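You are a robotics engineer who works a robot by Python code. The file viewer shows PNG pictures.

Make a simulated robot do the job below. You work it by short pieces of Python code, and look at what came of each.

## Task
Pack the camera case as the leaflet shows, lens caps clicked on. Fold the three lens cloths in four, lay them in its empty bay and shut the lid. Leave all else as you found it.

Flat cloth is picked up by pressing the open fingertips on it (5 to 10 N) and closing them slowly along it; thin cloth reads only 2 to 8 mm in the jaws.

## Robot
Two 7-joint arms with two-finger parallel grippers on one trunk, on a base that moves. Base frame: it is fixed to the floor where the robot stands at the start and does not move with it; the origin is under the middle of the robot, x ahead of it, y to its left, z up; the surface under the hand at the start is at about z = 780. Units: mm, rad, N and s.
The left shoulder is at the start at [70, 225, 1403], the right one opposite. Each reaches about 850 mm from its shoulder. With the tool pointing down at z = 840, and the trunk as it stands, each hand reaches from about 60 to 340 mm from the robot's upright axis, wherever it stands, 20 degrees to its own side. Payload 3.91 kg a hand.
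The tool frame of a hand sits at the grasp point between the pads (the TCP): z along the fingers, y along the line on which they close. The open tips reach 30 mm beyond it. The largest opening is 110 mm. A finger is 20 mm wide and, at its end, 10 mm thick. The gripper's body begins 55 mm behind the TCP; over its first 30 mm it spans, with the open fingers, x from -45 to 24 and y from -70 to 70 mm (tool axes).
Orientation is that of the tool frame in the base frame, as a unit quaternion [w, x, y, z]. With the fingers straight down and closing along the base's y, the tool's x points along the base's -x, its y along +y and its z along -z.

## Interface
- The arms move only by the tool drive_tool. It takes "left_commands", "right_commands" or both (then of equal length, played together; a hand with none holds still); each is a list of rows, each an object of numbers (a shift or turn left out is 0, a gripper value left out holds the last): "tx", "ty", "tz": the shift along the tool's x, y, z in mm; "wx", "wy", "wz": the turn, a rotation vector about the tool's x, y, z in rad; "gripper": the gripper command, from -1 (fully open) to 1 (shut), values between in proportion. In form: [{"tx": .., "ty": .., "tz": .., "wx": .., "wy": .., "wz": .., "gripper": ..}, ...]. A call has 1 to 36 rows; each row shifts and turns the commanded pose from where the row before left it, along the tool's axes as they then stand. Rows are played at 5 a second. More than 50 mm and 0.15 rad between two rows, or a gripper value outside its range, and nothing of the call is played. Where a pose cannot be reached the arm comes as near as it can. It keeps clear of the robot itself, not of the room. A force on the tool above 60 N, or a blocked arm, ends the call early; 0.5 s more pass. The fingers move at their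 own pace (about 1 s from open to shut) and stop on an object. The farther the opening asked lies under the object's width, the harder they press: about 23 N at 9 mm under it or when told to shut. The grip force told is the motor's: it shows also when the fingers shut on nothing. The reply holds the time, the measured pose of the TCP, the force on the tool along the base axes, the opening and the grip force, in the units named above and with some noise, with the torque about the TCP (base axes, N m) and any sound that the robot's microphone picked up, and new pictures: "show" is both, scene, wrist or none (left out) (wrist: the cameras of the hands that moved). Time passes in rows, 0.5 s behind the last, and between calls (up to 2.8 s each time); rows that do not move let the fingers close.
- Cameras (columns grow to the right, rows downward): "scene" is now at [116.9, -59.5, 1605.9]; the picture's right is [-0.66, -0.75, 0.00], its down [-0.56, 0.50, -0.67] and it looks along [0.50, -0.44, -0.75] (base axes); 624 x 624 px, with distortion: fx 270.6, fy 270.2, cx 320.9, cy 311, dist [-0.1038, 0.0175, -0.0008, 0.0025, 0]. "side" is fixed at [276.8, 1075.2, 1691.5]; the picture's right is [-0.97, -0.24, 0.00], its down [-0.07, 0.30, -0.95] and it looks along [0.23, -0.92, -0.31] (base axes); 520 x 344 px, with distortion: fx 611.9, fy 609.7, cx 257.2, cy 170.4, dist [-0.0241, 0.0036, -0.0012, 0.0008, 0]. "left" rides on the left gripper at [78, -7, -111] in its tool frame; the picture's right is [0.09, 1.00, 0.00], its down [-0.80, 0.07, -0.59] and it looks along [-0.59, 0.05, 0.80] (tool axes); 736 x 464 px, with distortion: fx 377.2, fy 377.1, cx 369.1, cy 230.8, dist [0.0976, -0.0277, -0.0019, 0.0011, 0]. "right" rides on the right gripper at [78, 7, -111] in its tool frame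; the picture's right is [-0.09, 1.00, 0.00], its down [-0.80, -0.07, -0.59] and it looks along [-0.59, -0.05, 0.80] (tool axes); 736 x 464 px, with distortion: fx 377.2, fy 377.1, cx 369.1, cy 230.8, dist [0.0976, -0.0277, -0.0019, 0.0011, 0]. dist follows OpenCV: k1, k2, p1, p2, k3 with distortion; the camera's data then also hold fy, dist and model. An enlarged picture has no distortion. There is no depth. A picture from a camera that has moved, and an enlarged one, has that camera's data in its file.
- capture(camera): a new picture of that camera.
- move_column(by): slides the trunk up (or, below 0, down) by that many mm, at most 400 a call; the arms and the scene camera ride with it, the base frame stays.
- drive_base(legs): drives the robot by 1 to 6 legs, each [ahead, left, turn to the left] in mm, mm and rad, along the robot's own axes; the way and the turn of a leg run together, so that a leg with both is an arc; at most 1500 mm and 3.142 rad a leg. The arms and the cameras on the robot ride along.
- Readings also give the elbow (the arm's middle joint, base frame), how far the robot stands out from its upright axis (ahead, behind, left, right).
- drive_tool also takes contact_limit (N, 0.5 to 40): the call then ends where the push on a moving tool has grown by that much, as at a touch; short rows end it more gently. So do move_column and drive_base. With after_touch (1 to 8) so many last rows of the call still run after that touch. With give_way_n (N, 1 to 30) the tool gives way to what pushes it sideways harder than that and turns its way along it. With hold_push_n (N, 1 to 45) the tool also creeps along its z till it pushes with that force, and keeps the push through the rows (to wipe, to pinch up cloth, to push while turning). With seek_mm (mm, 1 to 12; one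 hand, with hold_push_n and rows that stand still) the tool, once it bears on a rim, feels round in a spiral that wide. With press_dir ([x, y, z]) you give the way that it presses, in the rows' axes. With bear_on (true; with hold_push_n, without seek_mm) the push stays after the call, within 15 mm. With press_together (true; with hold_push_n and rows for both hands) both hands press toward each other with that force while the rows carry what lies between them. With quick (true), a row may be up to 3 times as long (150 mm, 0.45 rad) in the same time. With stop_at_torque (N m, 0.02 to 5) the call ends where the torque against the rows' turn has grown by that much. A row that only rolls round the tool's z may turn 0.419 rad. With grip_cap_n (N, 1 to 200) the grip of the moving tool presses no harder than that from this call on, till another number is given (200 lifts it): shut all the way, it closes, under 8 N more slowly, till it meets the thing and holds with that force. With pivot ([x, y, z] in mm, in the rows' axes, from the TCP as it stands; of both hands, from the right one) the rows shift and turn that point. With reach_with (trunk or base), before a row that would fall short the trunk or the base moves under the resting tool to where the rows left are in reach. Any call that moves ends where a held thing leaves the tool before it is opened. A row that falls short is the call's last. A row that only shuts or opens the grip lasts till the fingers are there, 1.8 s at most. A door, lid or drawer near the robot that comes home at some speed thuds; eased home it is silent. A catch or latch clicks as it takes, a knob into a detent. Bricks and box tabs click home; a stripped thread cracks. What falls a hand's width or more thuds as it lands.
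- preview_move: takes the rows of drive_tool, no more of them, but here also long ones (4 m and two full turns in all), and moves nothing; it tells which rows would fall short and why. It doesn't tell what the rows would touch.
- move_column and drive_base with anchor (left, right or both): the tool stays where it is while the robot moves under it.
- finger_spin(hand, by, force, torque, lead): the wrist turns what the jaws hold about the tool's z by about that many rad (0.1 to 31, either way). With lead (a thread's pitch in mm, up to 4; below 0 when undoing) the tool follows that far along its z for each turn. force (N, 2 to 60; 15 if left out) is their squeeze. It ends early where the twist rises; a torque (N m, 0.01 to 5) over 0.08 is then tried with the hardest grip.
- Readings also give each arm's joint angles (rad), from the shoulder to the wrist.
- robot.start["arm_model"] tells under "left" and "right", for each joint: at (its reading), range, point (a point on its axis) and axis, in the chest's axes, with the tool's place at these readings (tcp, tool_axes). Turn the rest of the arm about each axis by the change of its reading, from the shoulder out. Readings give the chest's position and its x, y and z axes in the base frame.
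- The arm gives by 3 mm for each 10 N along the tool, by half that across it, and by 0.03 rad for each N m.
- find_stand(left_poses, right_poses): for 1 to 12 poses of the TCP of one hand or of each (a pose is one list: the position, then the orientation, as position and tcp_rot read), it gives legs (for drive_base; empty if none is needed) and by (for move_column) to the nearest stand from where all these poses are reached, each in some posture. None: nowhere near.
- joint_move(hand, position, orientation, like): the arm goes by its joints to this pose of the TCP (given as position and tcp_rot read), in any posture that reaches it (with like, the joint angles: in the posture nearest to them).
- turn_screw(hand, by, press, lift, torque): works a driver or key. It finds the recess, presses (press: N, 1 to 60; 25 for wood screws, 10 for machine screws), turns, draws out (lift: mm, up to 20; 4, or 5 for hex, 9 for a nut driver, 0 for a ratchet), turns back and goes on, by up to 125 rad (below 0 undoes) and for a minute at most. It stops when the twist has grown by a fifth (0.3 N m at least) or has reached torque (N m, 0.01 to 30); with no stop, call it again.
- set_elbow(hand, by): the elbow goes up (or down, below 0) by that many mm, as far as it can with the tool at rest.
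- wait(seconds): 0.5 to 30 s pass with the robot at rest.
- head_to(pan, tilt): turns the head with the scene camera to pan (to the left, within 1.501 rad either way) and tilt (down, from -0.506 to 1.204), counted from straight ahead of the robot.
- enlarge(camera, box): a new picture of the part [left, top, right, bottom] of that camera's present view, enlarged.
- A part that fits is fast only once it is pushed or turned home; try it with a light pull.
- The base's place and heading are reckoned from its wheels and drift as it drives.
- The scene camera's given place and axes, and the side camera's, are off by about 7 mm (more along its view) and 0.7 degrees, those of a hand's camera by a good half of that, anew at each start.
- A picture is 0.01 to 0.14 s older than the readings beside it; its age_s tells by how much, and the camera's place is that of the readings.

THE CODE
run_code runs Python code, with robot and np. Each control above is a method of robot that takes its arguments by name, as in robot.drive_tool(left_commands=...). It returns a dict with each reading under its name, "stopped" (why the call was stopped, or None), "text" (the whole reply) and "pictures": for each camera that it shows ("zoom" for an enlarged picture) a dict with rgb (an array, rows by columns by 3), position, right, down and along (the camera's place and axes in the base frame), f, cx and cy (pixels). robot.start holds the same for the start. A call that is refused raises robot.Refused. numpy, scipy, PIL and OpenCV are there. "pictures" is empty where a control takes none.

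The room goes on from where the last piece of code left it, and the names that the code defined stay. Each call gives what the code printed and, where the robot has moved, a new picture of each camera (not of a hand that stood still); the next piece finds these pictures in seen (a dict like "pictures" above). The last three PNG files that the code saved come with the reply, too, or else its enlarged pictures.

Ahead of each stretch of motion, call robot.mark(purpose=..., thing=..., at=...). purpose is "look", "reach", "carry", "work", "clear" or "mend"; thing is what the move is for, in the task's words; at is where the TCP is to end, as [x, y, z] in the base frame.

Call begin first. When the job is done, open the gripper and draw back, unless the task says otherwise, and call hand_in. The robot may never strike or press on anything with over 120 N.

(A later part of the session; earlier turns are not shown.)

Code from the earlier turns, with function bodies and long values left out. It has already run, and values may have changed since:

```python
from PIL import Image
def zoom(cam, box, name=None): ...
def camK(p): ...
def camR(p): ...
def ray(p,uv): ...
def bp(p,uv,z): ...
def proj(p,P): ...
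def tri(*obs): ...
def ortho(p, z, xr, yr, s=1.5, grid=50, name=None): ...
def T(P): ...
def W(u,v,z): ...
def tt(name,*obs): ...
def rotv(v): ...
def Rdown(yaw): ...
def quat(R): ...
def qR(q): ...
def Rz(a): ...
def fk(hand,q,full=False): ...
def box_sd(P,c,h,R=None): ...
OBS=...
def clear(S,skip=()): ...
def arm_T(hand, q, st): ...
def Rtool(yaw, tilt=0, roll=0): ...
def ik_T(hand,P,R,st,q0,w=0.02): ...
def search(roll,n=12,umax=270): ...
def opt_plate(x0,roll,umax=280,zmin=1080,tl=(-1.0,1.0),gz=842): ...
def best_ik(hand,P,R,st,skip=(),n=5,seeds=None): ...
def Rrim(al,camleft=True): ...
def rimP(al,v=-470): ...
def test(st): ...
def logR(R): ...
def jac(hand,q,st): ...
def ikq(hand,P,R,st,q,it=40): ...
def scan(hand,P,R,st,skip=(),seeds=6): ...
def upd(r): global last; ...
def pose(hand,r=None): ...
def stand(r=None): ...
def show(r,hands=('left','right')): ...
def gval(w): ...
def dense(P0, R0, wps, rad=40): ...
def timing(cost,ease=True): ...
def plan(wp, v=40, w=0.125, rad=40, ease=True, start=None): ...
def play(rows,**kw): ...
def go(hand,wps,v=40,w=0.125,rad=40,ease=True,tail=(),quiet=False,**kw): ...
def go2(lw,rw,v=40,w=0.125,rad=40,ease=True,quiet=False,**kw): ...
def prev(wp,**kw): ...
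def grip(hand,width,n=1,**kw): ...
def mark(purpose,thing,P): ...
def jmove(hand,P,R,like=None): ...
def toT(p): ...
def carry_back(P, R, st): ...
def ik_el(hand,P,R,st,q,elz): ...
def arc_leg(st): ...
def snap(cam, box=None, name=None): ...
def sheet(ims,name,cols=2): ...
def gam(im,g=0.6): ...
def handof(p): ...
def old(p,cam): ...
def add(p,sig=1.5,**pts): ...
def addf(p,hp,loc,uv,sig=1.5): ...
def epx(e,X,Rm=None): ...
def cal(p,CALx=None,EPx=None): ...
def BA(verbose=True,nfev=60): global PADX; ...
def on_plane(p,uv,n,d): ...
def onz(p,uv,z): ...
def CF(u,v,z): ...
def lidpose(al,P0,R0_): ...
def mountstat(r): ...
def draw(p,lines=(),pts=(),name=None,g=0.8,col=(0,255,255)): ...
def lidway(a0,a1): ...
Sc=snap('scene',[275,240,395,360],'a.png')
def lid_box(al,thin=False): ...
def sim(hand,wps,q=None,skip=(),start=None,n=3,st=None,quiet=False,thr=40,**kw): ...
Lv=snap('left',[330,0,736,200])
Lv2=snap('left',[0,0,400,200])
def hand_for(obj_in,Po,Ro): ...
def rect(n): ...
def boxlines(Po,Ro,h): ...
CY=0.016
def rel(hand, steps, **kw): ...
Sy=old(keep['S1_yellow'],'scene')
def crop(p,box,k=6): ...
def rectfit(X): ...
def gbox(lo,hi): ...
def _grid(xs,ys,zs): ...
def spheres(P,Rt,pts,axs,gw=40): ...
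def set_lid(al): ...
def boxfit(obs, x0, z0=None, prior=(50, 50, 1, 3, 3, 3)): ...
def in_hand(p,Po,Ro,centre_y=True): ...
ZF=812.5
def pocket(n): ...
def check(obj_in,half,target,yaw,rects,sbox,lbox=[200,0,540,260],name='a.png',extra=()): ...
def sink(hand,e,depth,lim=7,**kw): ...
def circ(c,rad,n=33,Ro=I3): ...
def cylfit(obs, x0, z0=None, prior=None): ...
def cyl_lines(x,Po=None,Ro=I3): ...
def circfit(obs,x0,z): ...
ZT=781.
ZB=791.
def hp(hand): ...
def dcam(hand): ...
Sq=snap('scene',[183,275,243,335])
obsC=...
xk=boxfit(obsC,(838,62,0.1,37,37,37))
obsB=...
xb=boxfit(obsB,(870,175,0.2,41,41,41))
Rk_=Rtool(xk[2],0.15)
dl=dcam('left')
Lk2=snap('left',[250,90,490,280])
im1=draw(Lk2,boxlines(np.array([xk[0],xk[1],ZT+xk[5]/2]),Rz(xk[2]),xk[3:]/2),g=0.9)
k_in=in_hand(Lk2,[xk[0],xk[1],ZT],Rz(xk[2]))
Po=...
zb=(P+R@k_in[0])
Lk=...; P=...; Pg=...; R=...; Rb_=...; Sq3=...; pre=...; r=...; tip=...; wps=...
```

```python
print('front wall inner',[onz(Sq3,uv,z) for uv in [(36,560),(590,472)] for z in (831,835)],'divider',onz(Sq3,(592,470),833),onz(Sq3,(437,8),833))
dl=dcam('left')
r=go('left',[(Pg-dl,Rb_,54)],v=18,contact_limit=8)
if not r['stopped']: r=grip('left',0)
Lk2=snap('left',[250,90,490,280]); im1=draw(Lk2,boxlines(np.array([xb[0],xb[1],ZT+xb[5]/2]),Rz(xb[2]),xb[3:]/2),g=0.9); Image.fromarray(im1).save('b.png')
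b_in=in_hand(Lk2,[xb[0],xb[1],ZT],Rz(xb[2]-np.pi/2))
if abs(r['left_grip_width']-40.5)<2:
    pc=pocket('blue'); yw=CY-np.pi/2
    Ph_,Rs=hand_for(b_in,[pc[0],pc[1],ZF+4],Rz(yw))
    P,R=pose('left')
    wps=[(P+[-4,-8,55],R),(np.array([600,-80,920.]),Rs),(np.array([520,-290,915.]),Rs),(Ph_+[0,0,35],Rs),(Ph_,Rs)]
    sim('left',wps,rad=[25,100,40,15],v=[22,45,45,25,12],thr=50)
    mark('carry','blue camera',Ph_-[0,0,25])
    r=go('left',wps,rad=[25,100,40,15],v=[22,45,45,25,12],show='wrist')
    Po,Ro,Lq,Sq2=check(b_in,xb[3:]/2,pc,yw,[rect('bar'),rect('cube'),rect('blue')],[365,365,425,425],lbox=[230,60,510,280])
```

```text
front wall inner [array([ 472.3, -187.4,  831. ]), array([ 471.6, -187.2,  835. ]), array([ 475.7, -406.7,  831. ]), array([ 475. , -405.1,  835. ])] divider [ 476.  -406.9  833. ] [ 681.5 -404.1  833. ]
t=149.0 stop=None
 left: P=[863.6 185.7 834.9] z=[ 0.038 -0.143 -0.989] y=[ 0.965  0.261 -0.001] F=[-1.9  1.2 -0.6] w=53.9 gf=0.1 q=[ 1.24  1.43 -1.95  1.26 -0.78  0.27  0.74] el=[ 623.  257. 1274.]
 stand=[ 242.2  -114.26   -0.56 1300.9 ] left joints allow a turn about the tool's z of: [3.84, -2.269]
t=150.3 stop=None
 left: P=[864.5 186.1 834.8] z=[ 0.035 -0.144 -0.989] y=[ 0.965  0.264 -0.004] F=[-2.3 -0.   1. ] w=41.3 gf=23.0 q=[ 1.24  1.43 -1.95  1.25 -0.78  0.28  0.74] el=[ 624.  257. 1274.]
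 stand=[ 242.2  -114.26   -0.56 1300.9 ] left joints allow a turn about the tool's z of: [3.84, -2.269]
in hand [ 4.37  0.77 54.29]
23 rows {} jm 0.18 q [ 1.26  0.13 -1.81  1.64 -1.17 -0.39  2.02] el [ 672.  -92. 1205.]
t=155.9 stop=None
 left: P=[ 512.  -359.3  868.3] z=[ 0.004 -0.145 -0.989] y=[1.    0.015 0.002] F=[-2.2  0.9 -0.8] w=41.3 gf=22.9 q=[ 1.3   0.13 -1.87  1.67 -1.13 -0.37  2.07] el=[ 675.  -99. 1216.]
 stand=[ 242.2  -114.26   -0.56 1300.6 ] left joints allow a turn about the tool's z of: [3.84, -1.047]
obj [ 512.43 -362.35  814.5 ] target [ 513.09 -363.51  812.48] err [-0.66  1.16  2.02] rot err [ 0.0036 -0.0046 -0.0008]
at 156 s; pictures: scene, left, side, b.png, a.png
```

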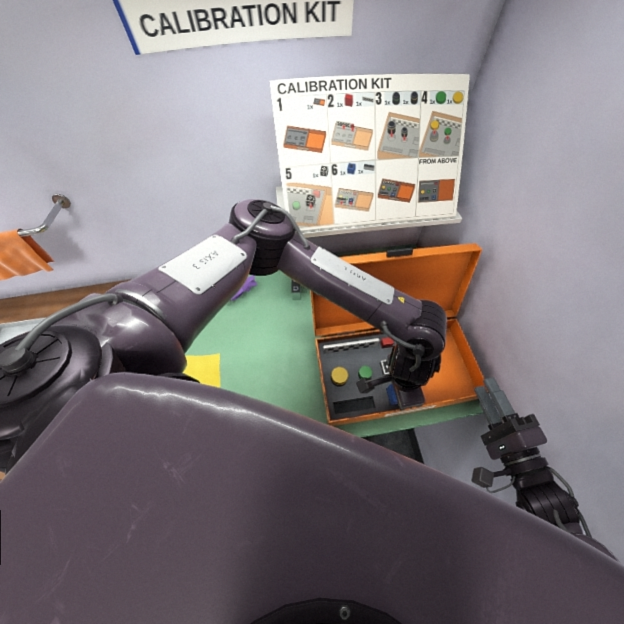

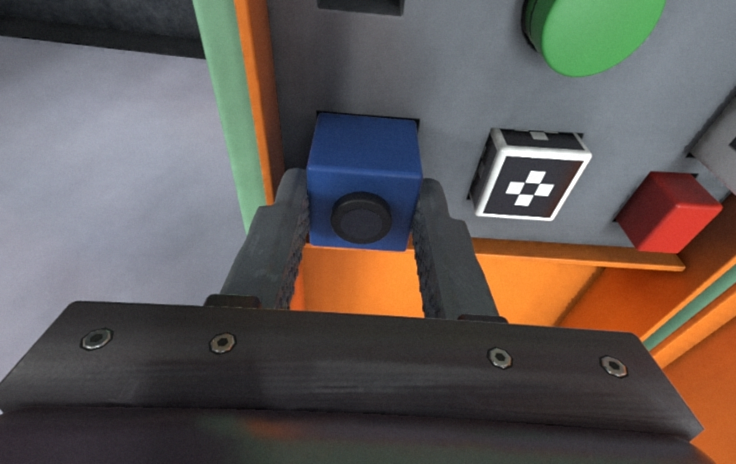

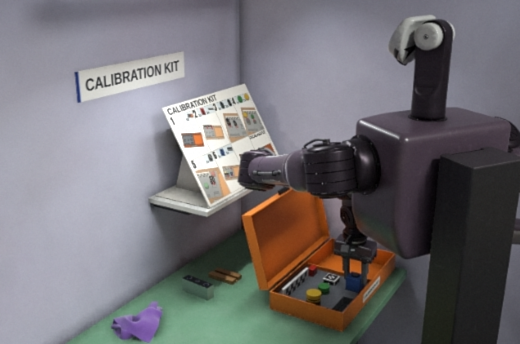

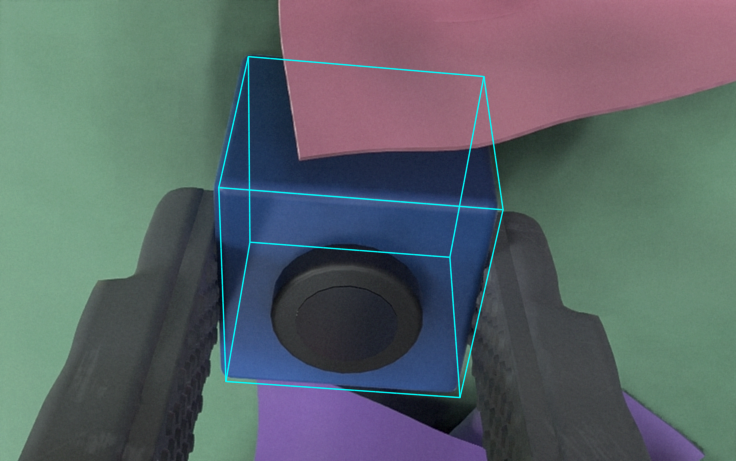

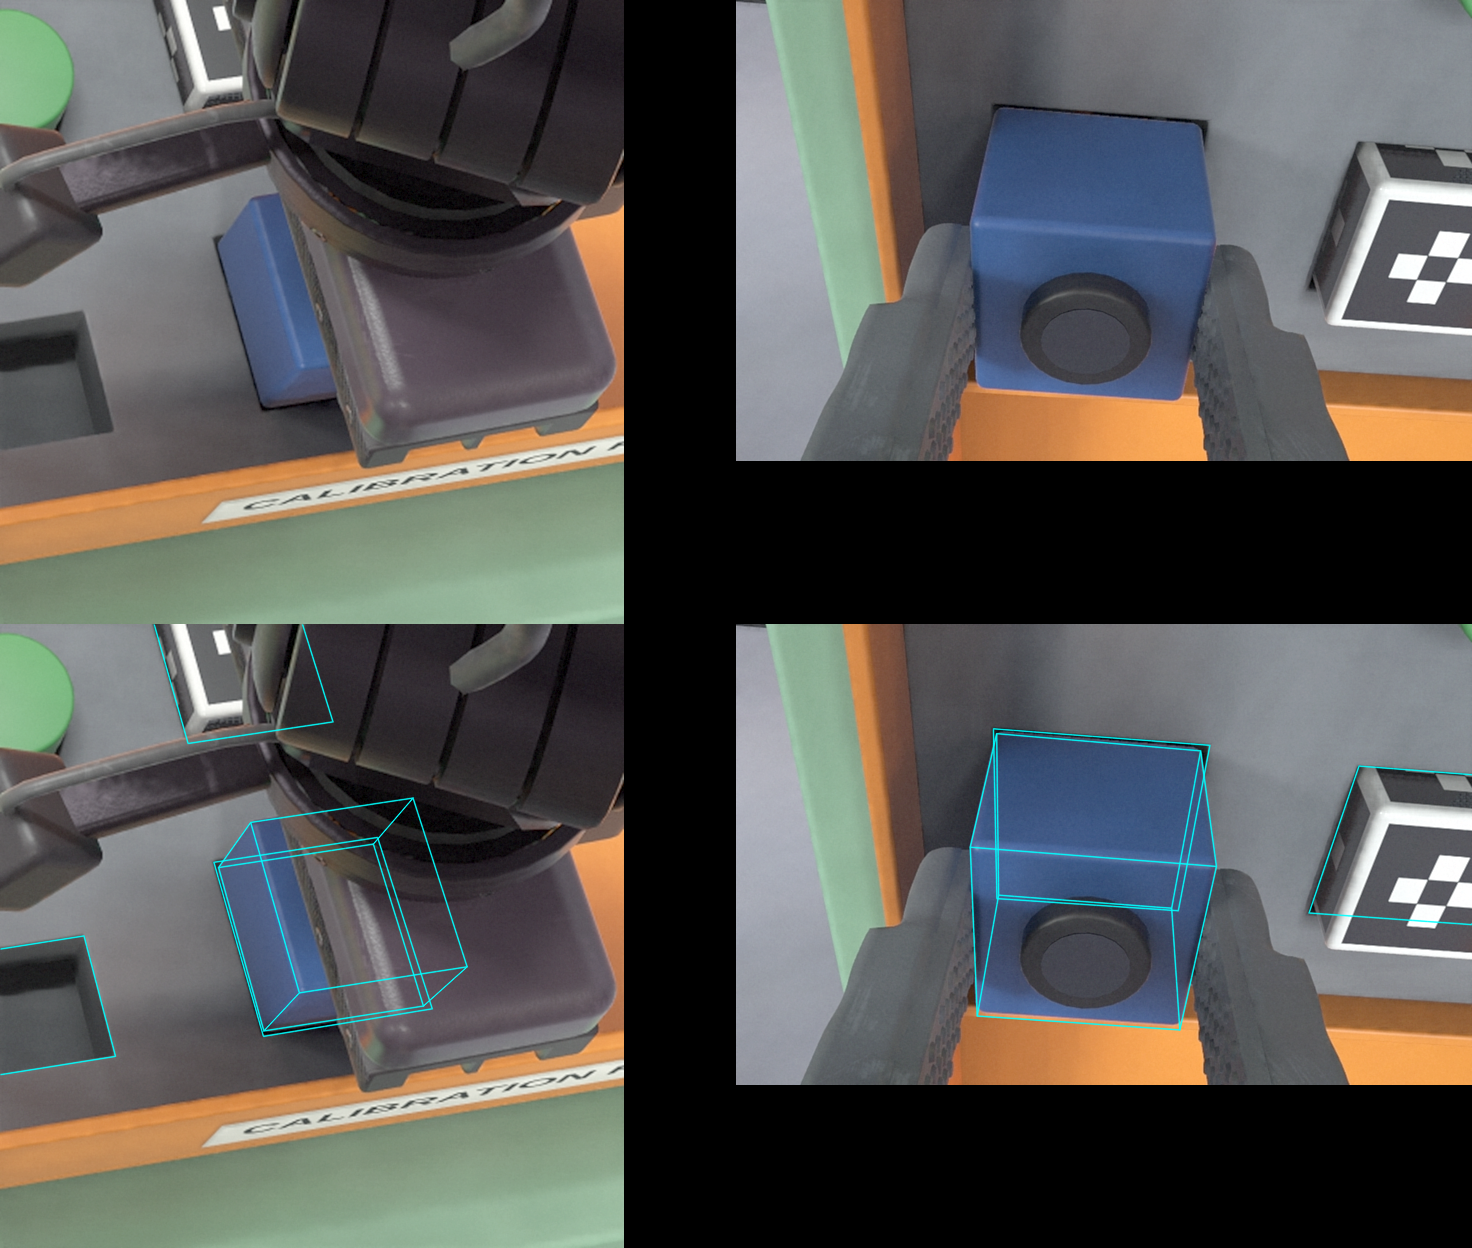

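```python
r=rel('left',[(0.45,-0.7,0),(0.1,-0.25,-1),(0,0,-2),(0,0,-3),(0,0,-5),(0,0,-5),(0,0,-4),(0,0,-3)],contact_limit=7)
P,R=hp('left'); zb=(P+R@b_in[0]); print('base',zb.round(1))
if zb[2]<795:
    mark('clear','blue camera',P+[0,20,50]); r=grip('left',48)
Sb2=snap('scene',[272,256,322,306]); sheet([gam(Sb2['rgb'],0.7),gam(Lv2['rgb'],0.7)],'a.png')
```

```text
t=157.9 stop=None
 left: P=[ 512.  -360.9  845.6] z=[ 0.004 -0.145 -0.989] y=[1.    0.017 0.001] F=[-2.7  2.7 -0.4] w=41.3 gf=23.9 q=[ 1.26  0.11 -1.9   1.61 -1.08 -0.39  2.02] el=[ 670. -100. 1203.]
 stand=[ 242.2  -114.26   -0.56 1300.6 ] left joints allow a turn about the tool's z of: [5.585, -1.222]
base [ 512.4 -363.8  791.7]
t=158.7 stop=None
 left: P=[ 512.3 -361.3  846. ] z=[ 0.003 -0.142 -0.99 ] y=[1.    0.017 0.001] F=[-2.5  1.2  1.4] w=48.3 gf=0.1 q=[ 1.26  0.11 -1.89  1.61 -1.09 -0.39  2.02] el=[ 670. -102. 1204.]
 stand=[ 242.2  -114.26   -0.56 1300.7 ] left joints allow a turn about the tool's z of: [5.585, -1.222]
at 159 s; pictures: scene, left, side, a.png
```

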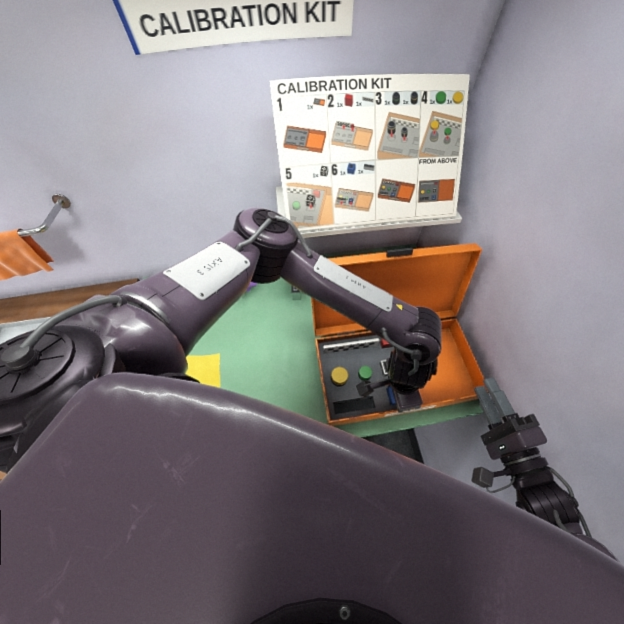

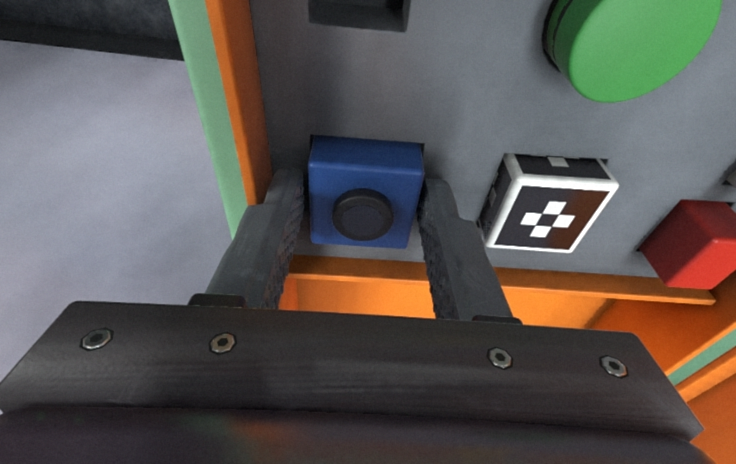

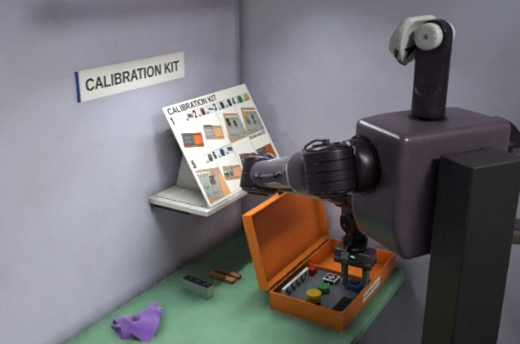

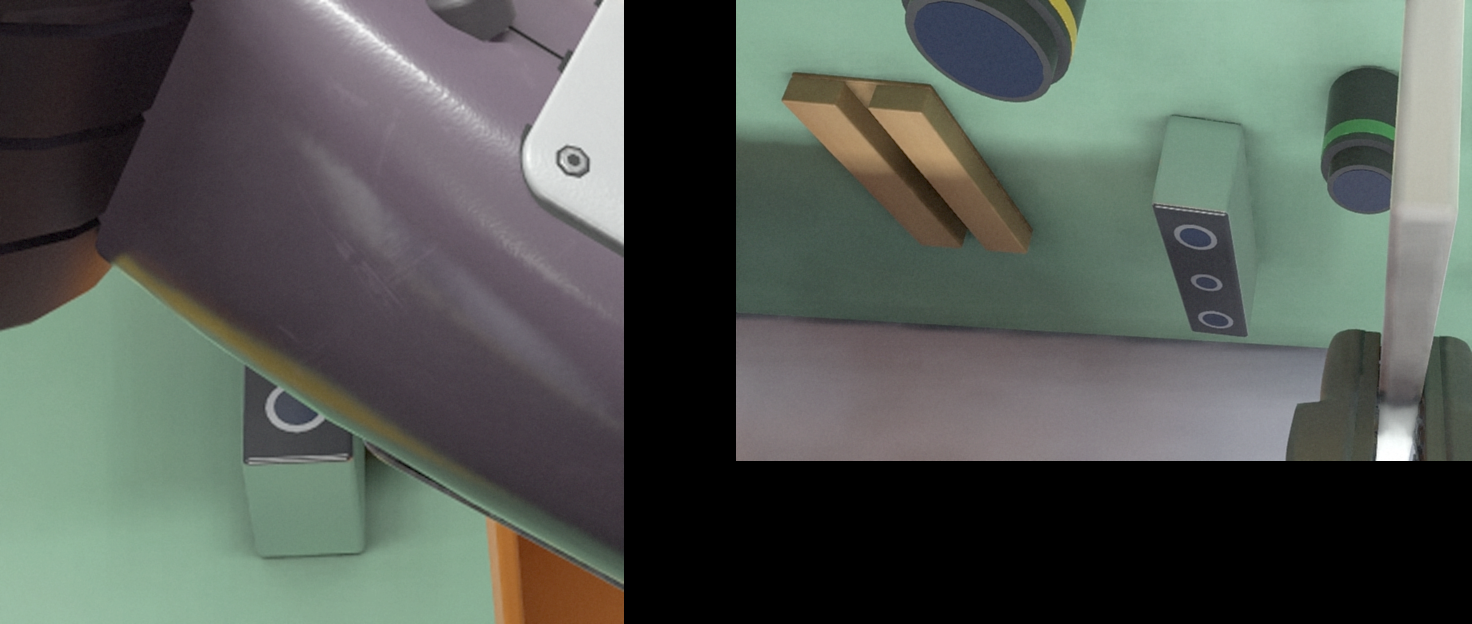

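```python
obsR=[(Sb2,(-1,1,1),(243,463)),(Sb2,(-1,-1,1),(353,459)),(Sb2,(-1,1,0),(256,557)),(Sb2,(-1,-1,0),(365,553)),(Sc,(1,1,1),(91,151)),(Sc,(1,-1,1),(133,150)),
 (Lv2,(-1,-1,0),(434,115)),(Lv2,(-1,1,0),(506,124)),(Lv2,(-1,-1,1),(417,206)),(Lv2,(-1,1,1),(491,213)),(Lv2,(1,-1,1),(456,332)),(Lv2,(1,1,1),(511,337))]
xs=boxfit(obsR,(910,-143,-0.084,99,27,41))
P,R=pose('left')
Rs_=Rtool(xs[2]-np.pi/2,0.52); tip=np.array([xs[0],xs[1]-2,ZT+xs[5]-13.5]); Pg=tip-30*Rs_[:,2]; pre=Pg-42*Rs_[:,2]
wps=[(P+[0,3,42],R),(np.array([540,-260,910.]),R,110),(np.array([700,-40,905.]),Rtool(-1.6,0.4)),(pre+[-25,55,10],Rs_),(pre,Rs_)]
q=sim('left',wps,rad=[15,50,100,40],v=[18,35,45,45,20],thr=70,skip=('bar',))
pc=pocket('bar'); Rin=Rtool(CY-np.pi,0.52); Pin=np.array([pc[0],pc[1],ZB+xs[5]-13.5])-30*Rin[:,2]
q=sim('left',[(Pg,Rs_),(Pg+[0,35,30],Rs_),(np.array([820,-20,905.]),Rs_),(np.array([600,-90,925.]),Rtool(-2.6,0.52)),(Pin+[0,0,70],Rin),(Pin,Rin)],q=q,start=(pre,Rs_),rad=[0,20,60,80,20],thr=70,skip=('bar',))
```

```text
fit [ 908.972 -142.514   -0.086   98.446   26.885   40.505] res mm 1.14
20 rows {'shelf': (54, 19), 'bracket': (61, 19), 'lidL': (51, 8)} jm 0.28 q [ 1.36  0.96 -1.96  1.13 -0.63  0.5   0.82] el [ 699.  143. 1253.]
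20 rows {'shelf': (48, 0), 'bracket': (65, 0), 'lid': (47, 15), 'case': (47, 19), 'plate': (37, 19), 'lidL': (24, 15), 'lidT': (61, 19), 'lidB': (45, 19)} jm 0.42 q [ 1.33  0.42 -2.03  1.67 -0.92  0.24  0.23] el [ 706.  -12. 1225.]
at 159 s; pictures: none, as the robot has not moved
```

```python
mark('reach','lens bar',Pg)
r=go('left',wps,rad=[15,50,100,40],v=[18,35,45,45,20],show='wrist')
print({k:round(v) for k,v in clear(spheres(*arm_T('left',r['left_joint angles'],stand()))).items() if v<70})
Lk=snap('left',[170,50,570,280]); sheet([gam(Lk['rgb'],0.7),draw(Lk,boxlines(np.array([xs[0],xs[1],ZT+xs[5]/2]),Rz(xs[2]),xs[3:]/2),g=0.7)],'a.png')
```

```text
t=163.2 stop=None
 left: P=[ 913.5 -107.6  869.3] z=[-0.046 -0.497 -0.866] y=[ 0.996 -0.087 -0.003] F=[-3.1  2.7 -1.5] w=109.9 gf=0.1 q=[ 1.36  0.98 -1.96  1.14 -0.63  0.5   0.81] el=[ 698.  144. 1255.]
 stand=[ 242.2  -114.26   -0.56 1300.8 ] left joints allow a turn about the tool's z of: [4.189, -2.618]
{'shelf': 61, 'bracket': 66}
at 163 s; pictures: scene, left, side, a.png
```

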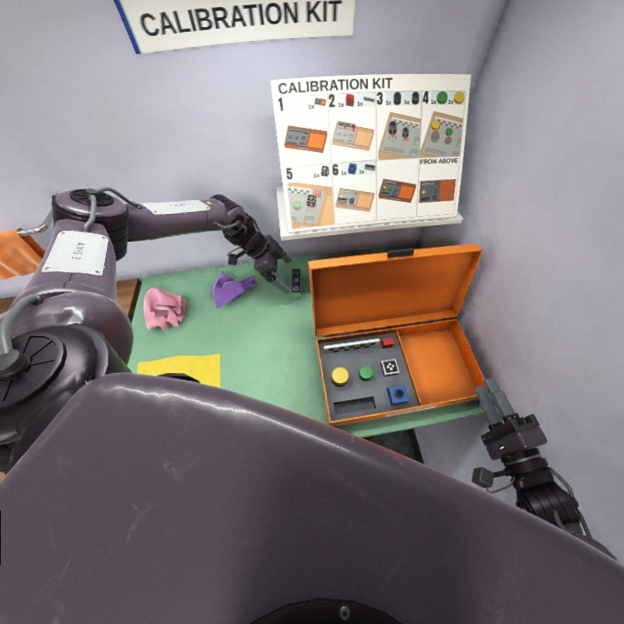

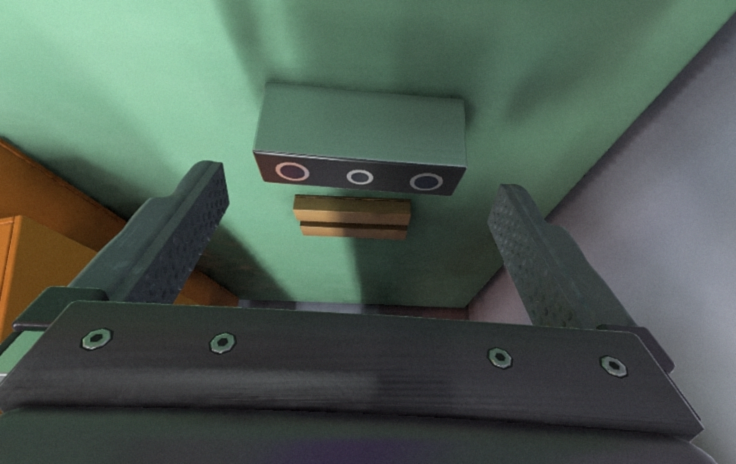

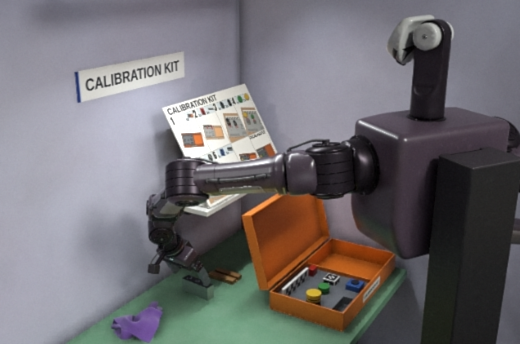

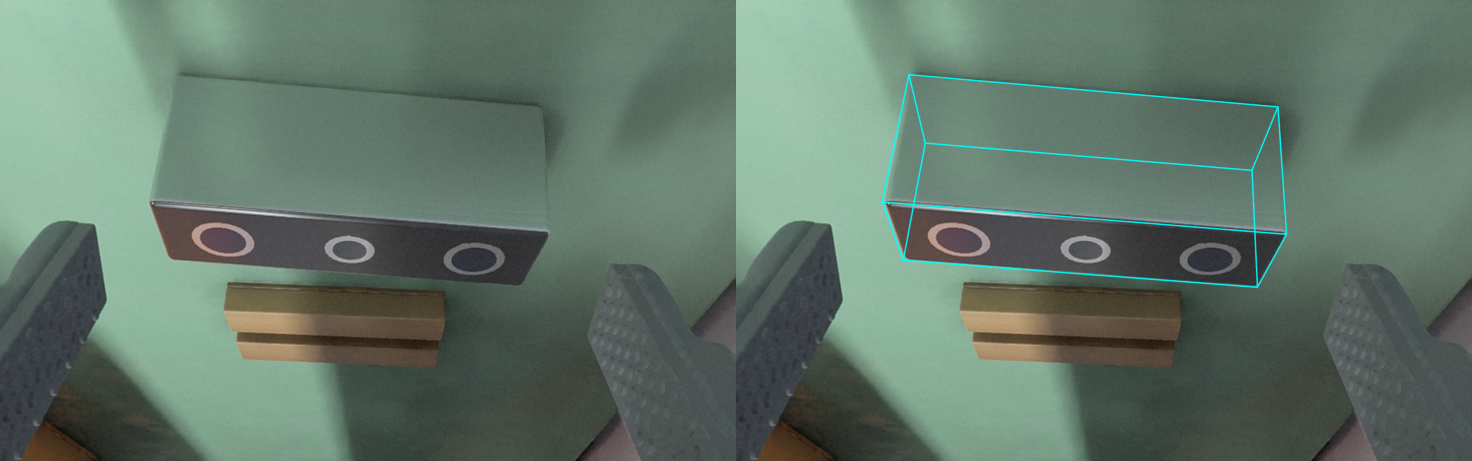

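```python
obsR+=[(Lk,(-1,1,0),(177,74)),(Lk,(1,1,0),(543,106)),(Lk,(-1,1,1),(149,202)),(Lk,(1,1,1),(551,232)),(Lk,(-1,-1,1),(169,259)),(Lk,(1,-1,1),(522,286))]
xs=boxfit(obsR,xs)
Rs_=Rtool(xs[2]-np.pi/2,0.52); tip=np.array([xs[0],xs[1]-2,ZT+xs[5]-13.5]); Pg=tip-30*Rs_[:,2]
dl=dcam('left')
r=go('left',[(Pg-dl,Rs_)],v=16,contact_limit=7)
if not r['stopped']: r=grip('left',0)
Lk2=snap('left',[170,70,570,300]); sheet([gam(Lk2['rgb'],0.7),draw(Lk2,boxlines(np.array([xs[0],xs[1],ZT+xs[5]/2]),Rz(xs[2]),xs[3:]/2),g=0.7)],'a.png')
s_in=in_hand(Lk2,[xs[0],xs[1],ZT],Rz(xs[2]))
```

```text
fit [ 909.342 -142.579   -0.086   98.354   26.908   40.202] res mm 1.07
t=165.8 stop=None
 left: P=[ 910.  -131.9  833.1] z=[-0.046 -0.497 -0.866] y=[ 0.996 -0.087 -0.003] F=[-2.9  2.9 -0.6] w=109.9 gf=0.0 q=[ 1.26  0.87 -1.94  1.04 -0.56  0.5   0.83] el=[ 702.  118. 1232.]
 stand=[ 242.2  -114.26   -0.56 1300.8 ] left joints allow a turn about the tool's z of: [4.189, -6.283]
t=167.3 stop=None
 left: P=[ 909.7 -132.2  833. ] z=[-0.042 -0.498 -0.866] y=[ 0.996 -0.086  0.002] F=[-3.   2.6 -1.1] w=99.4 gf=22.9 q=[ 1.26  0.87 -1.94  1.04 -0.56  0.49  0.83] el=[ 702.  118. 1232.]
 stand=[ 242.2  -114.26   -0.56 1300.8 ] left joints allow a turn about the tool's z of: [4.189, -6.283]
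in hand [16.45  0.29 50.97]
at 167 s; pictures: scene, left, side, a.png
```

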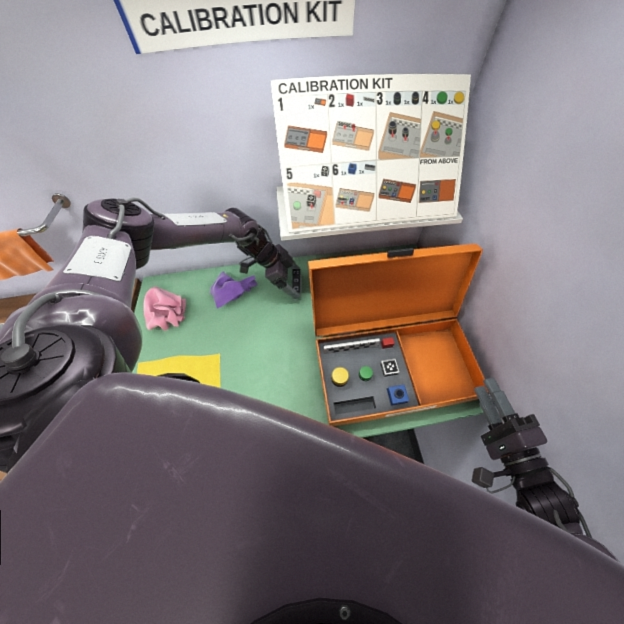

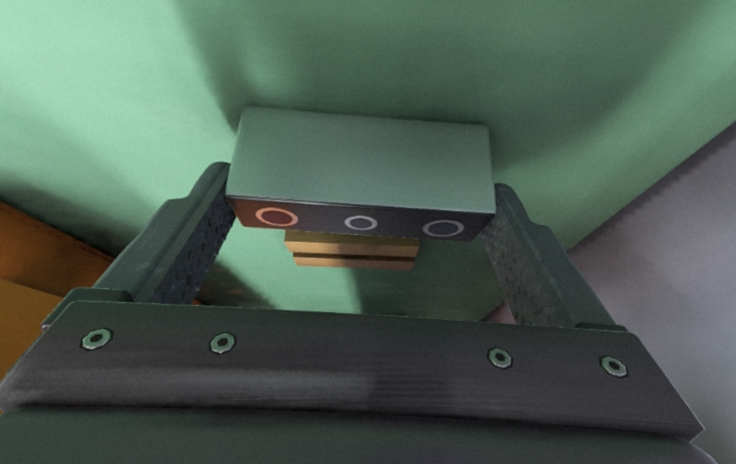

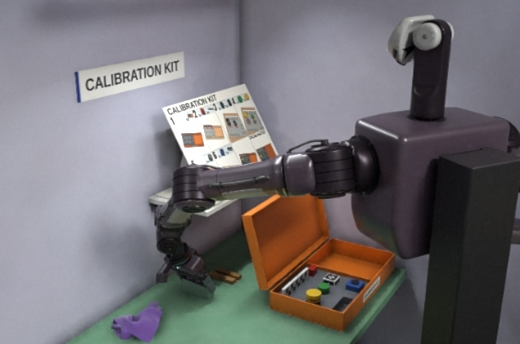

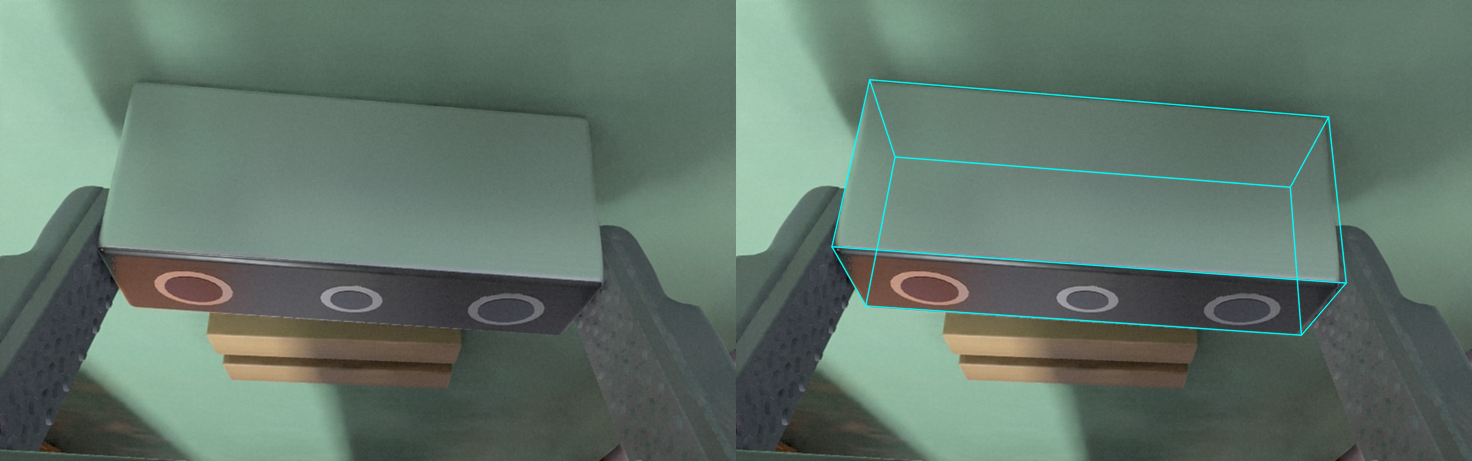

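```python
pc=pocket('bar'); yw=CY-np.pi/2
Ph_,Rs=hand_for(s_in,[pc[0],pc[1],ZF+5],Rz(yw)); print(Ph_,Rs[:,2])
P,R=pose('left')
wps=[(P+[0,30,30],R),(np.array([820,-20,905.]),R),(np.array([540,-70,922.]),Rtool(-2.75,0.52)),(Ph_+[0,12,45],Rs),(Ph_,Rs)]
sim('left',wps,rad=[20,60,70,20],v=[18,40,45,40,12],thr=60,skip=('bar',))
mark('carry','lens bar',Ph_-[0,0,25])
r=go('left',wps,rad=[20,60,70,20],v=[18,40,45,40,12],show='wrist')
OBS.pop('bar')
Po,Ro,Lq,Sq2=check(s_in,xs[3:]/2,pc,yw,[rect('bar'),rect('blue')],[322,372,392,442],lbox=[170,50,570,300])
```

```text
[ 516.13869365 -253.4920268   869.88069433] [-0.49857519 -0.00736433 -0.86681518]
24 rows {'shelf': (44, 0), 'lidL': (47, 17)} jm 0.3 q [ 1.35  0.46 -1.97  1.74 -0.98  0.23  0.26] el [ 710.   -3. 1232.]
t=173.2 stop=None
 left: P=[ 515.1 -252.8  869.7] z=[-0.501 -0.002 -0.866] y=[ 0.015 -1.    -0.006] F=[-2.5  1.   0.2] w=99.4 gf=22.5 q=[ 1.35  0.47 -1.97  1.77 -0.98  0.22  0.26] el=[ 711.   -3. 1233.]
 stand=[ 242.2  -114.26   -0.56 1300.7 ] left joints allow a turn about the tool's z of: [3.491, -2.967]
obj [ 504.77 -252.34  817.65] target [ 504.98 -253.68  812.47] err [-0.21  1.33  5.18] rot err [ 0.0085  0.0002 -0.0001]
at 173 s; pictures: scene, left, side, a.png
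```

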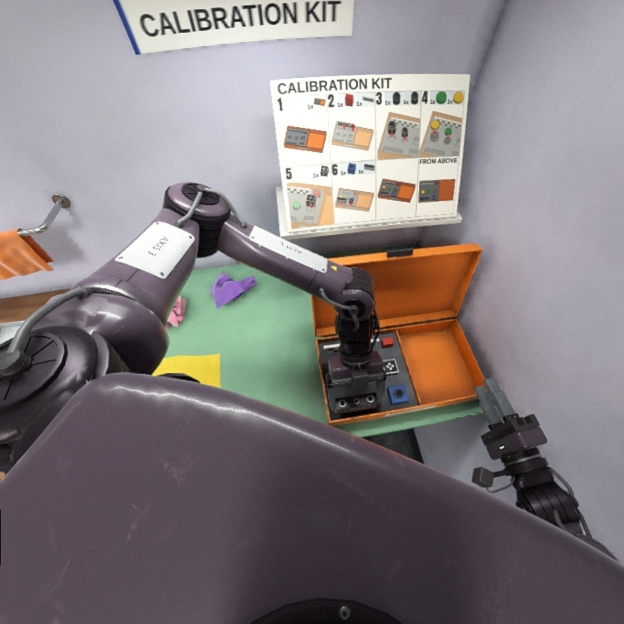

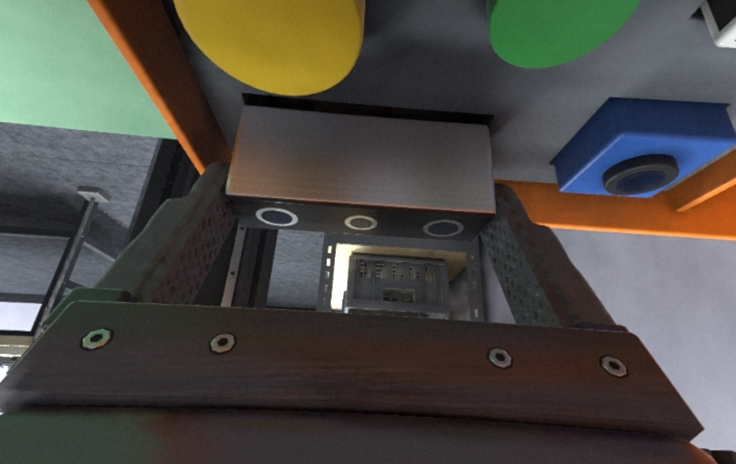

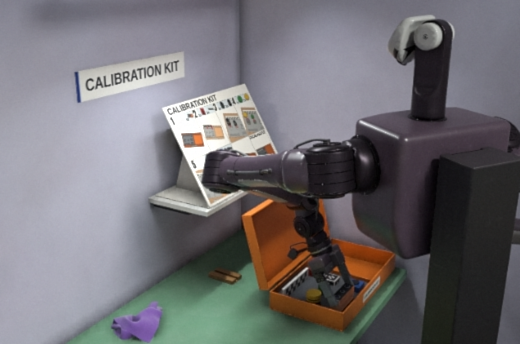

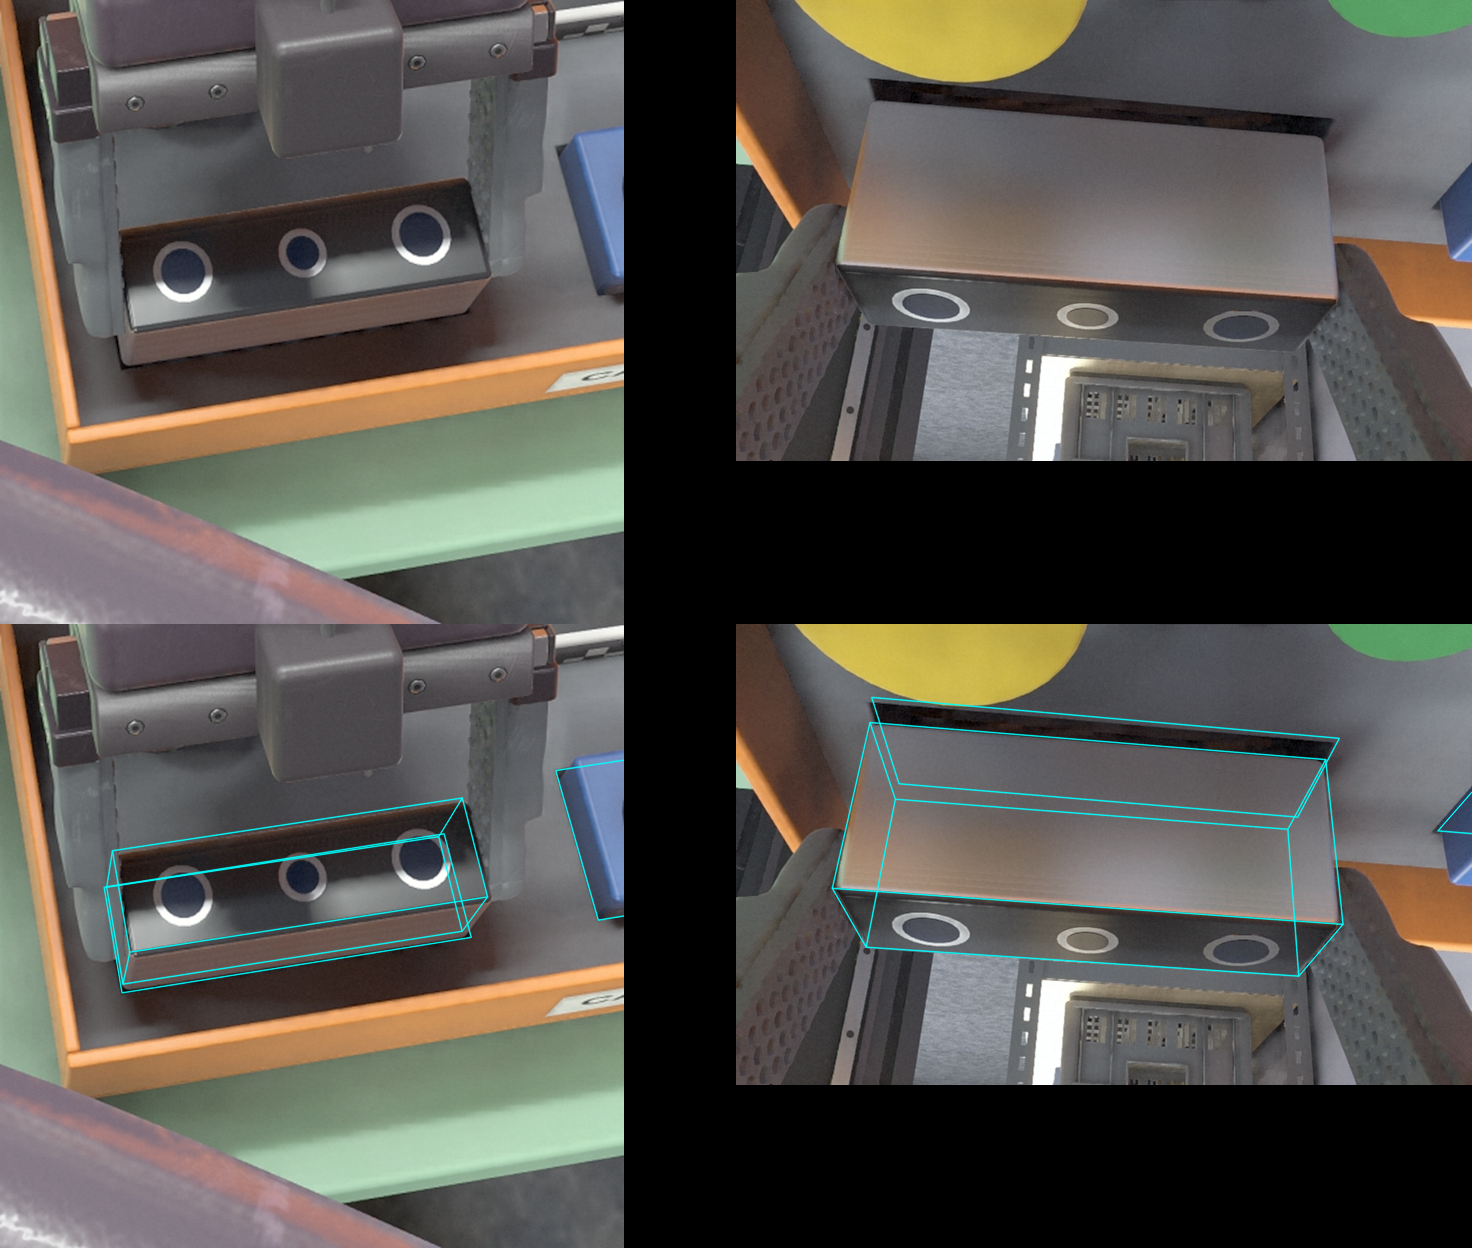

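```python
r=rel('left',[((0.8,-0.5,-0.5),(-0.005,0,0)),(0.4,-0.3,-1.5),(0,0,-2),(0,0,-3),(0,0,-5),(0,0,-5),(0,0,-5),(0,0,-4.5)],contact_limit=7)
Po,Ro,Lq,Sq2=check(s_in,xs[3:]/2,pc,yw,[rect('bar'),rect('blue')],[322,372,392,442],lbox=[170,50,570,300])
```

```text
t=175.6 stop=stopped in row 8 (left hand): the force on the tool changed by as much as was asked; the commanded pose now lies on the row's line, as far along as the tool got
 left: P=[ 516.9 -253.4  845. ] z=[-0.502 -0.008 -0.865] y=[ 0.015 -1.     0.   ] F=[-3.6  2.  -0.2] w=99.4 gf=23.4 q=[ 1.3   0.45 -1.99  1.7  -0.95  0.21  0.22] el=[ 707.   -8. 1220.]
 stand=[ 242.2  -114.26   -0.56 1300.7 ] left joints allow a turn about the tool's z of: [3.491, -2.967] stopped in row 8 (left hand): the force on the tool changed by as much as was asked; the commanded pose now lies on the row's line, as far along as the tool got
obj [ 506.51 -253.18  793.03] target [ 504.98 -253.68  812.47] err [  1.53   0.5  -19.45] rot err [0.0015 0.0026 0.0005]
at 176 s; pictures: scene, left, side, a.png
```

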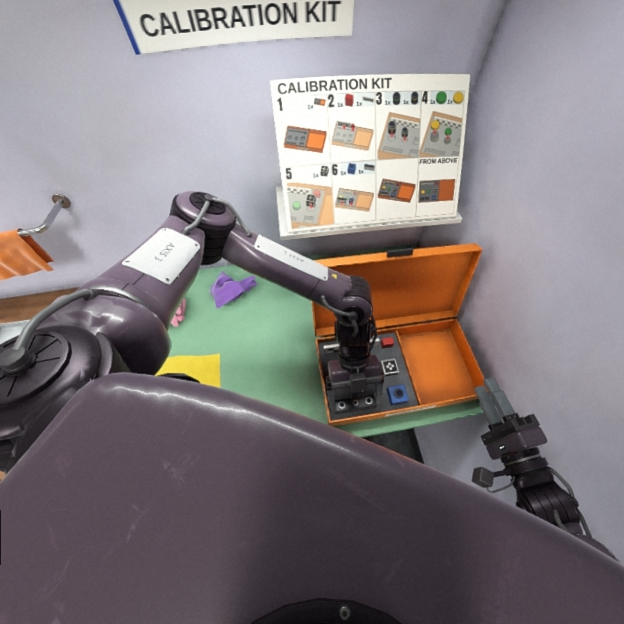

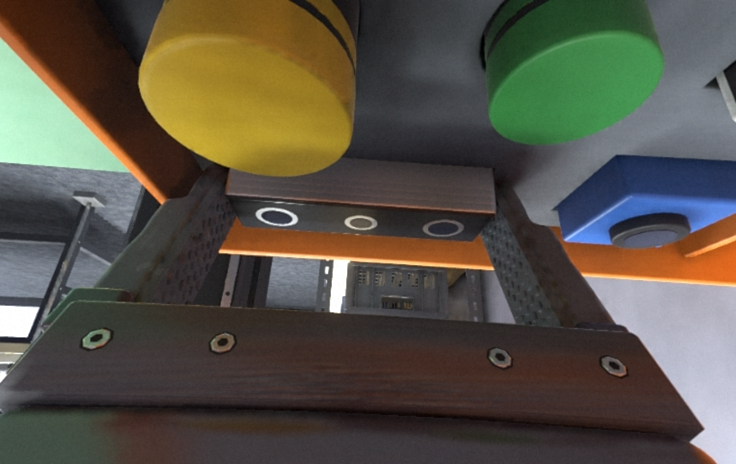

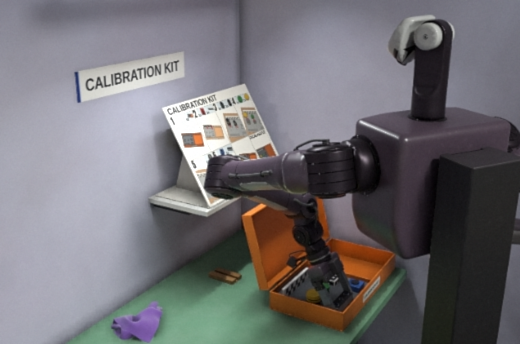

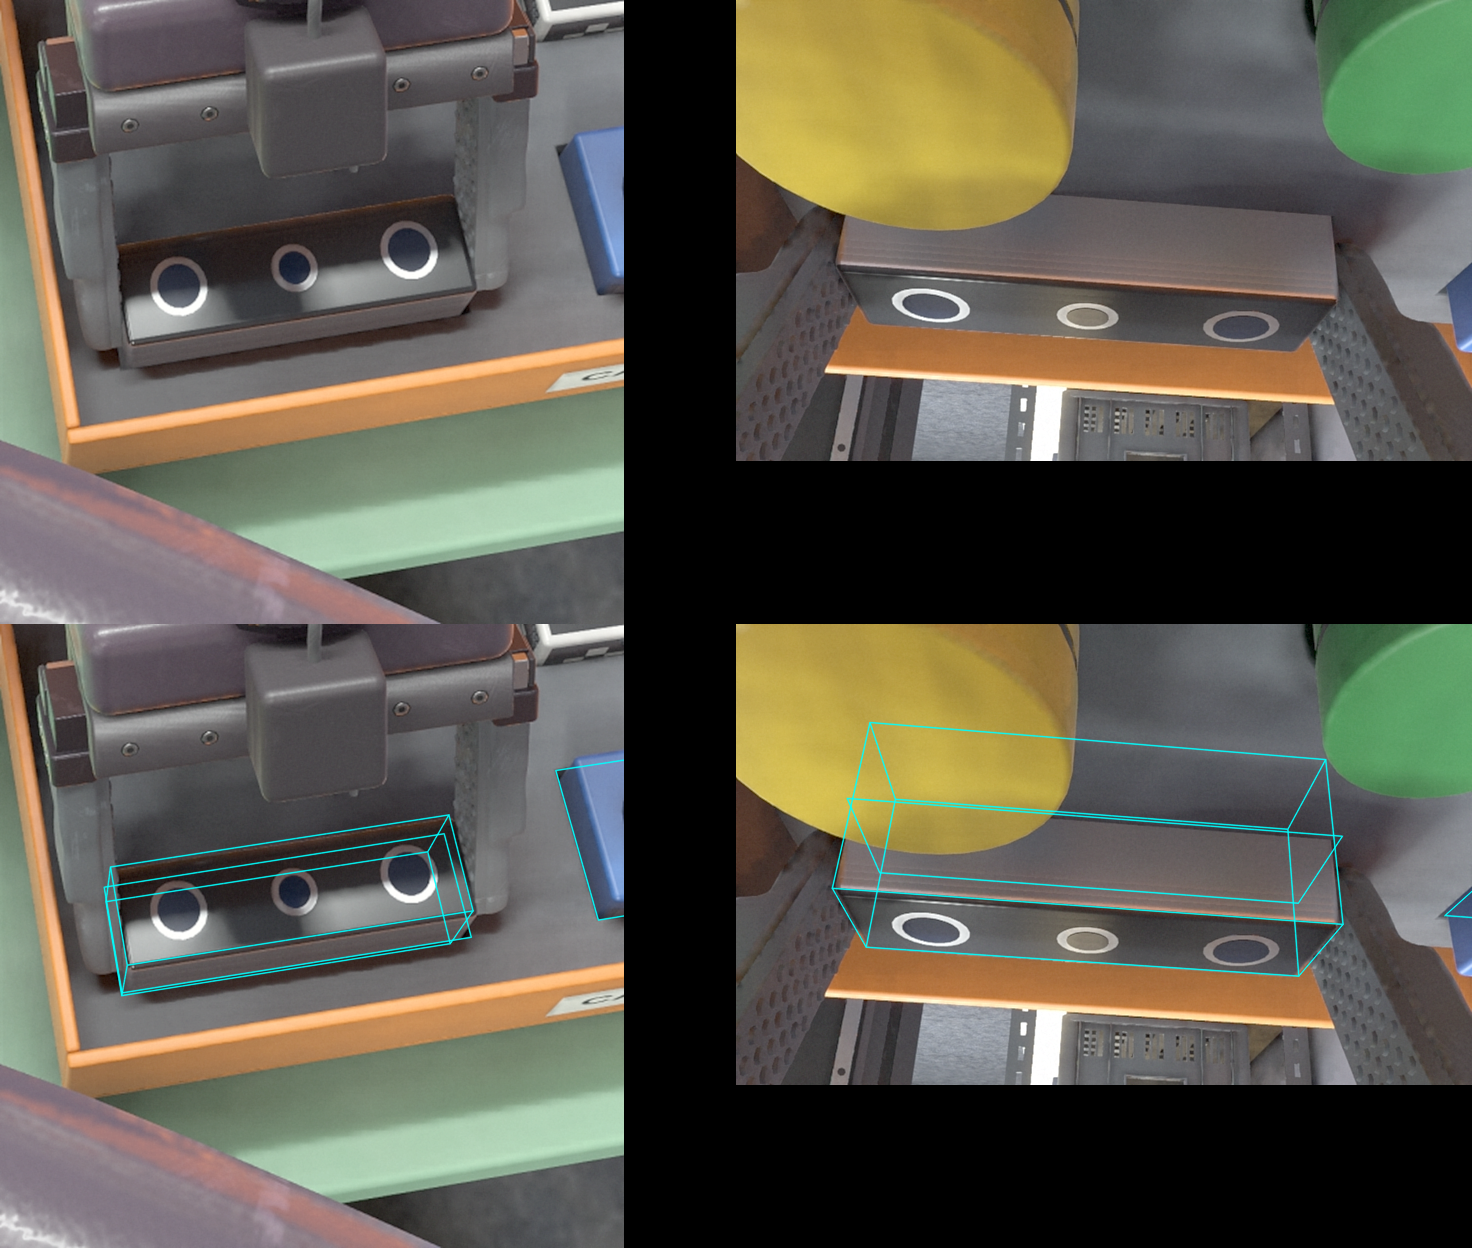

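```python
mark('clear','lens bar',pose('left')[0]+[25,60,75])
r=grip('left',106)
P,R=pose('left')
r=go('left',[(P+[10,0,40],R),(np.array([540,-190,925.]),Rtool(-2.4,0.25),45)],rad=20,v=[18,30])
Cp=snap('scene',[130,275,200,345],'a.png'); Cv=snap('scene',[198,255,268,325],'b.png'); Cs=snap('side',[95,290,180,344],'c.png')
print([onz(Sy,uv,ZT) for uv in [(142,263),(390,308),(330,543),(53,484)]])
```

```text
t=177.0 stop=None
 left: P=[ 516.6 -253.8  845. ] z=[-0.495 -0.007 -0.869] y=[ 0.015 -1.    -0.001] F=[-4.1  1.1  1.9] w=106.4 gf=0.0 q=[ 1.31  0.45 -1.99  1.7  -0.95  0.2   0.22] el=[ 707.   -8. 1220.]
 stand=[ 242.2  -114.26   -0.56 1300.8 ] left joints allow a turn about the tool's z of: [3.491, -2.967]
t=179.4 stop=None
 left: P=[ 541.2 -189.8  924.6] z=[-0.183 -0.168 -0.969] y=[ 0.673 -0.739  0.001] F=[-2.1  1.2 -0.5] w=44.4 gf=0.1 q=[ 1.41  0.83 -1.9   2.25 -1.05 -0.24  1.04] el=[ 712.  102. 1260.]
 stand=[ 242.2  -114.26   -0.56 1300.2 ] left joints allow a turn about the tool's z of: [4.189, -1.92]
[array([702.3, 348.6, 781. ]), array([703.9,  98.7, 781. ]), array([451.5, 100.3, 781. ]), array([451.3, 351. , 781. ])]
at 179 s; pictures: scene, left, side, a.png, b.png, c.png
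```

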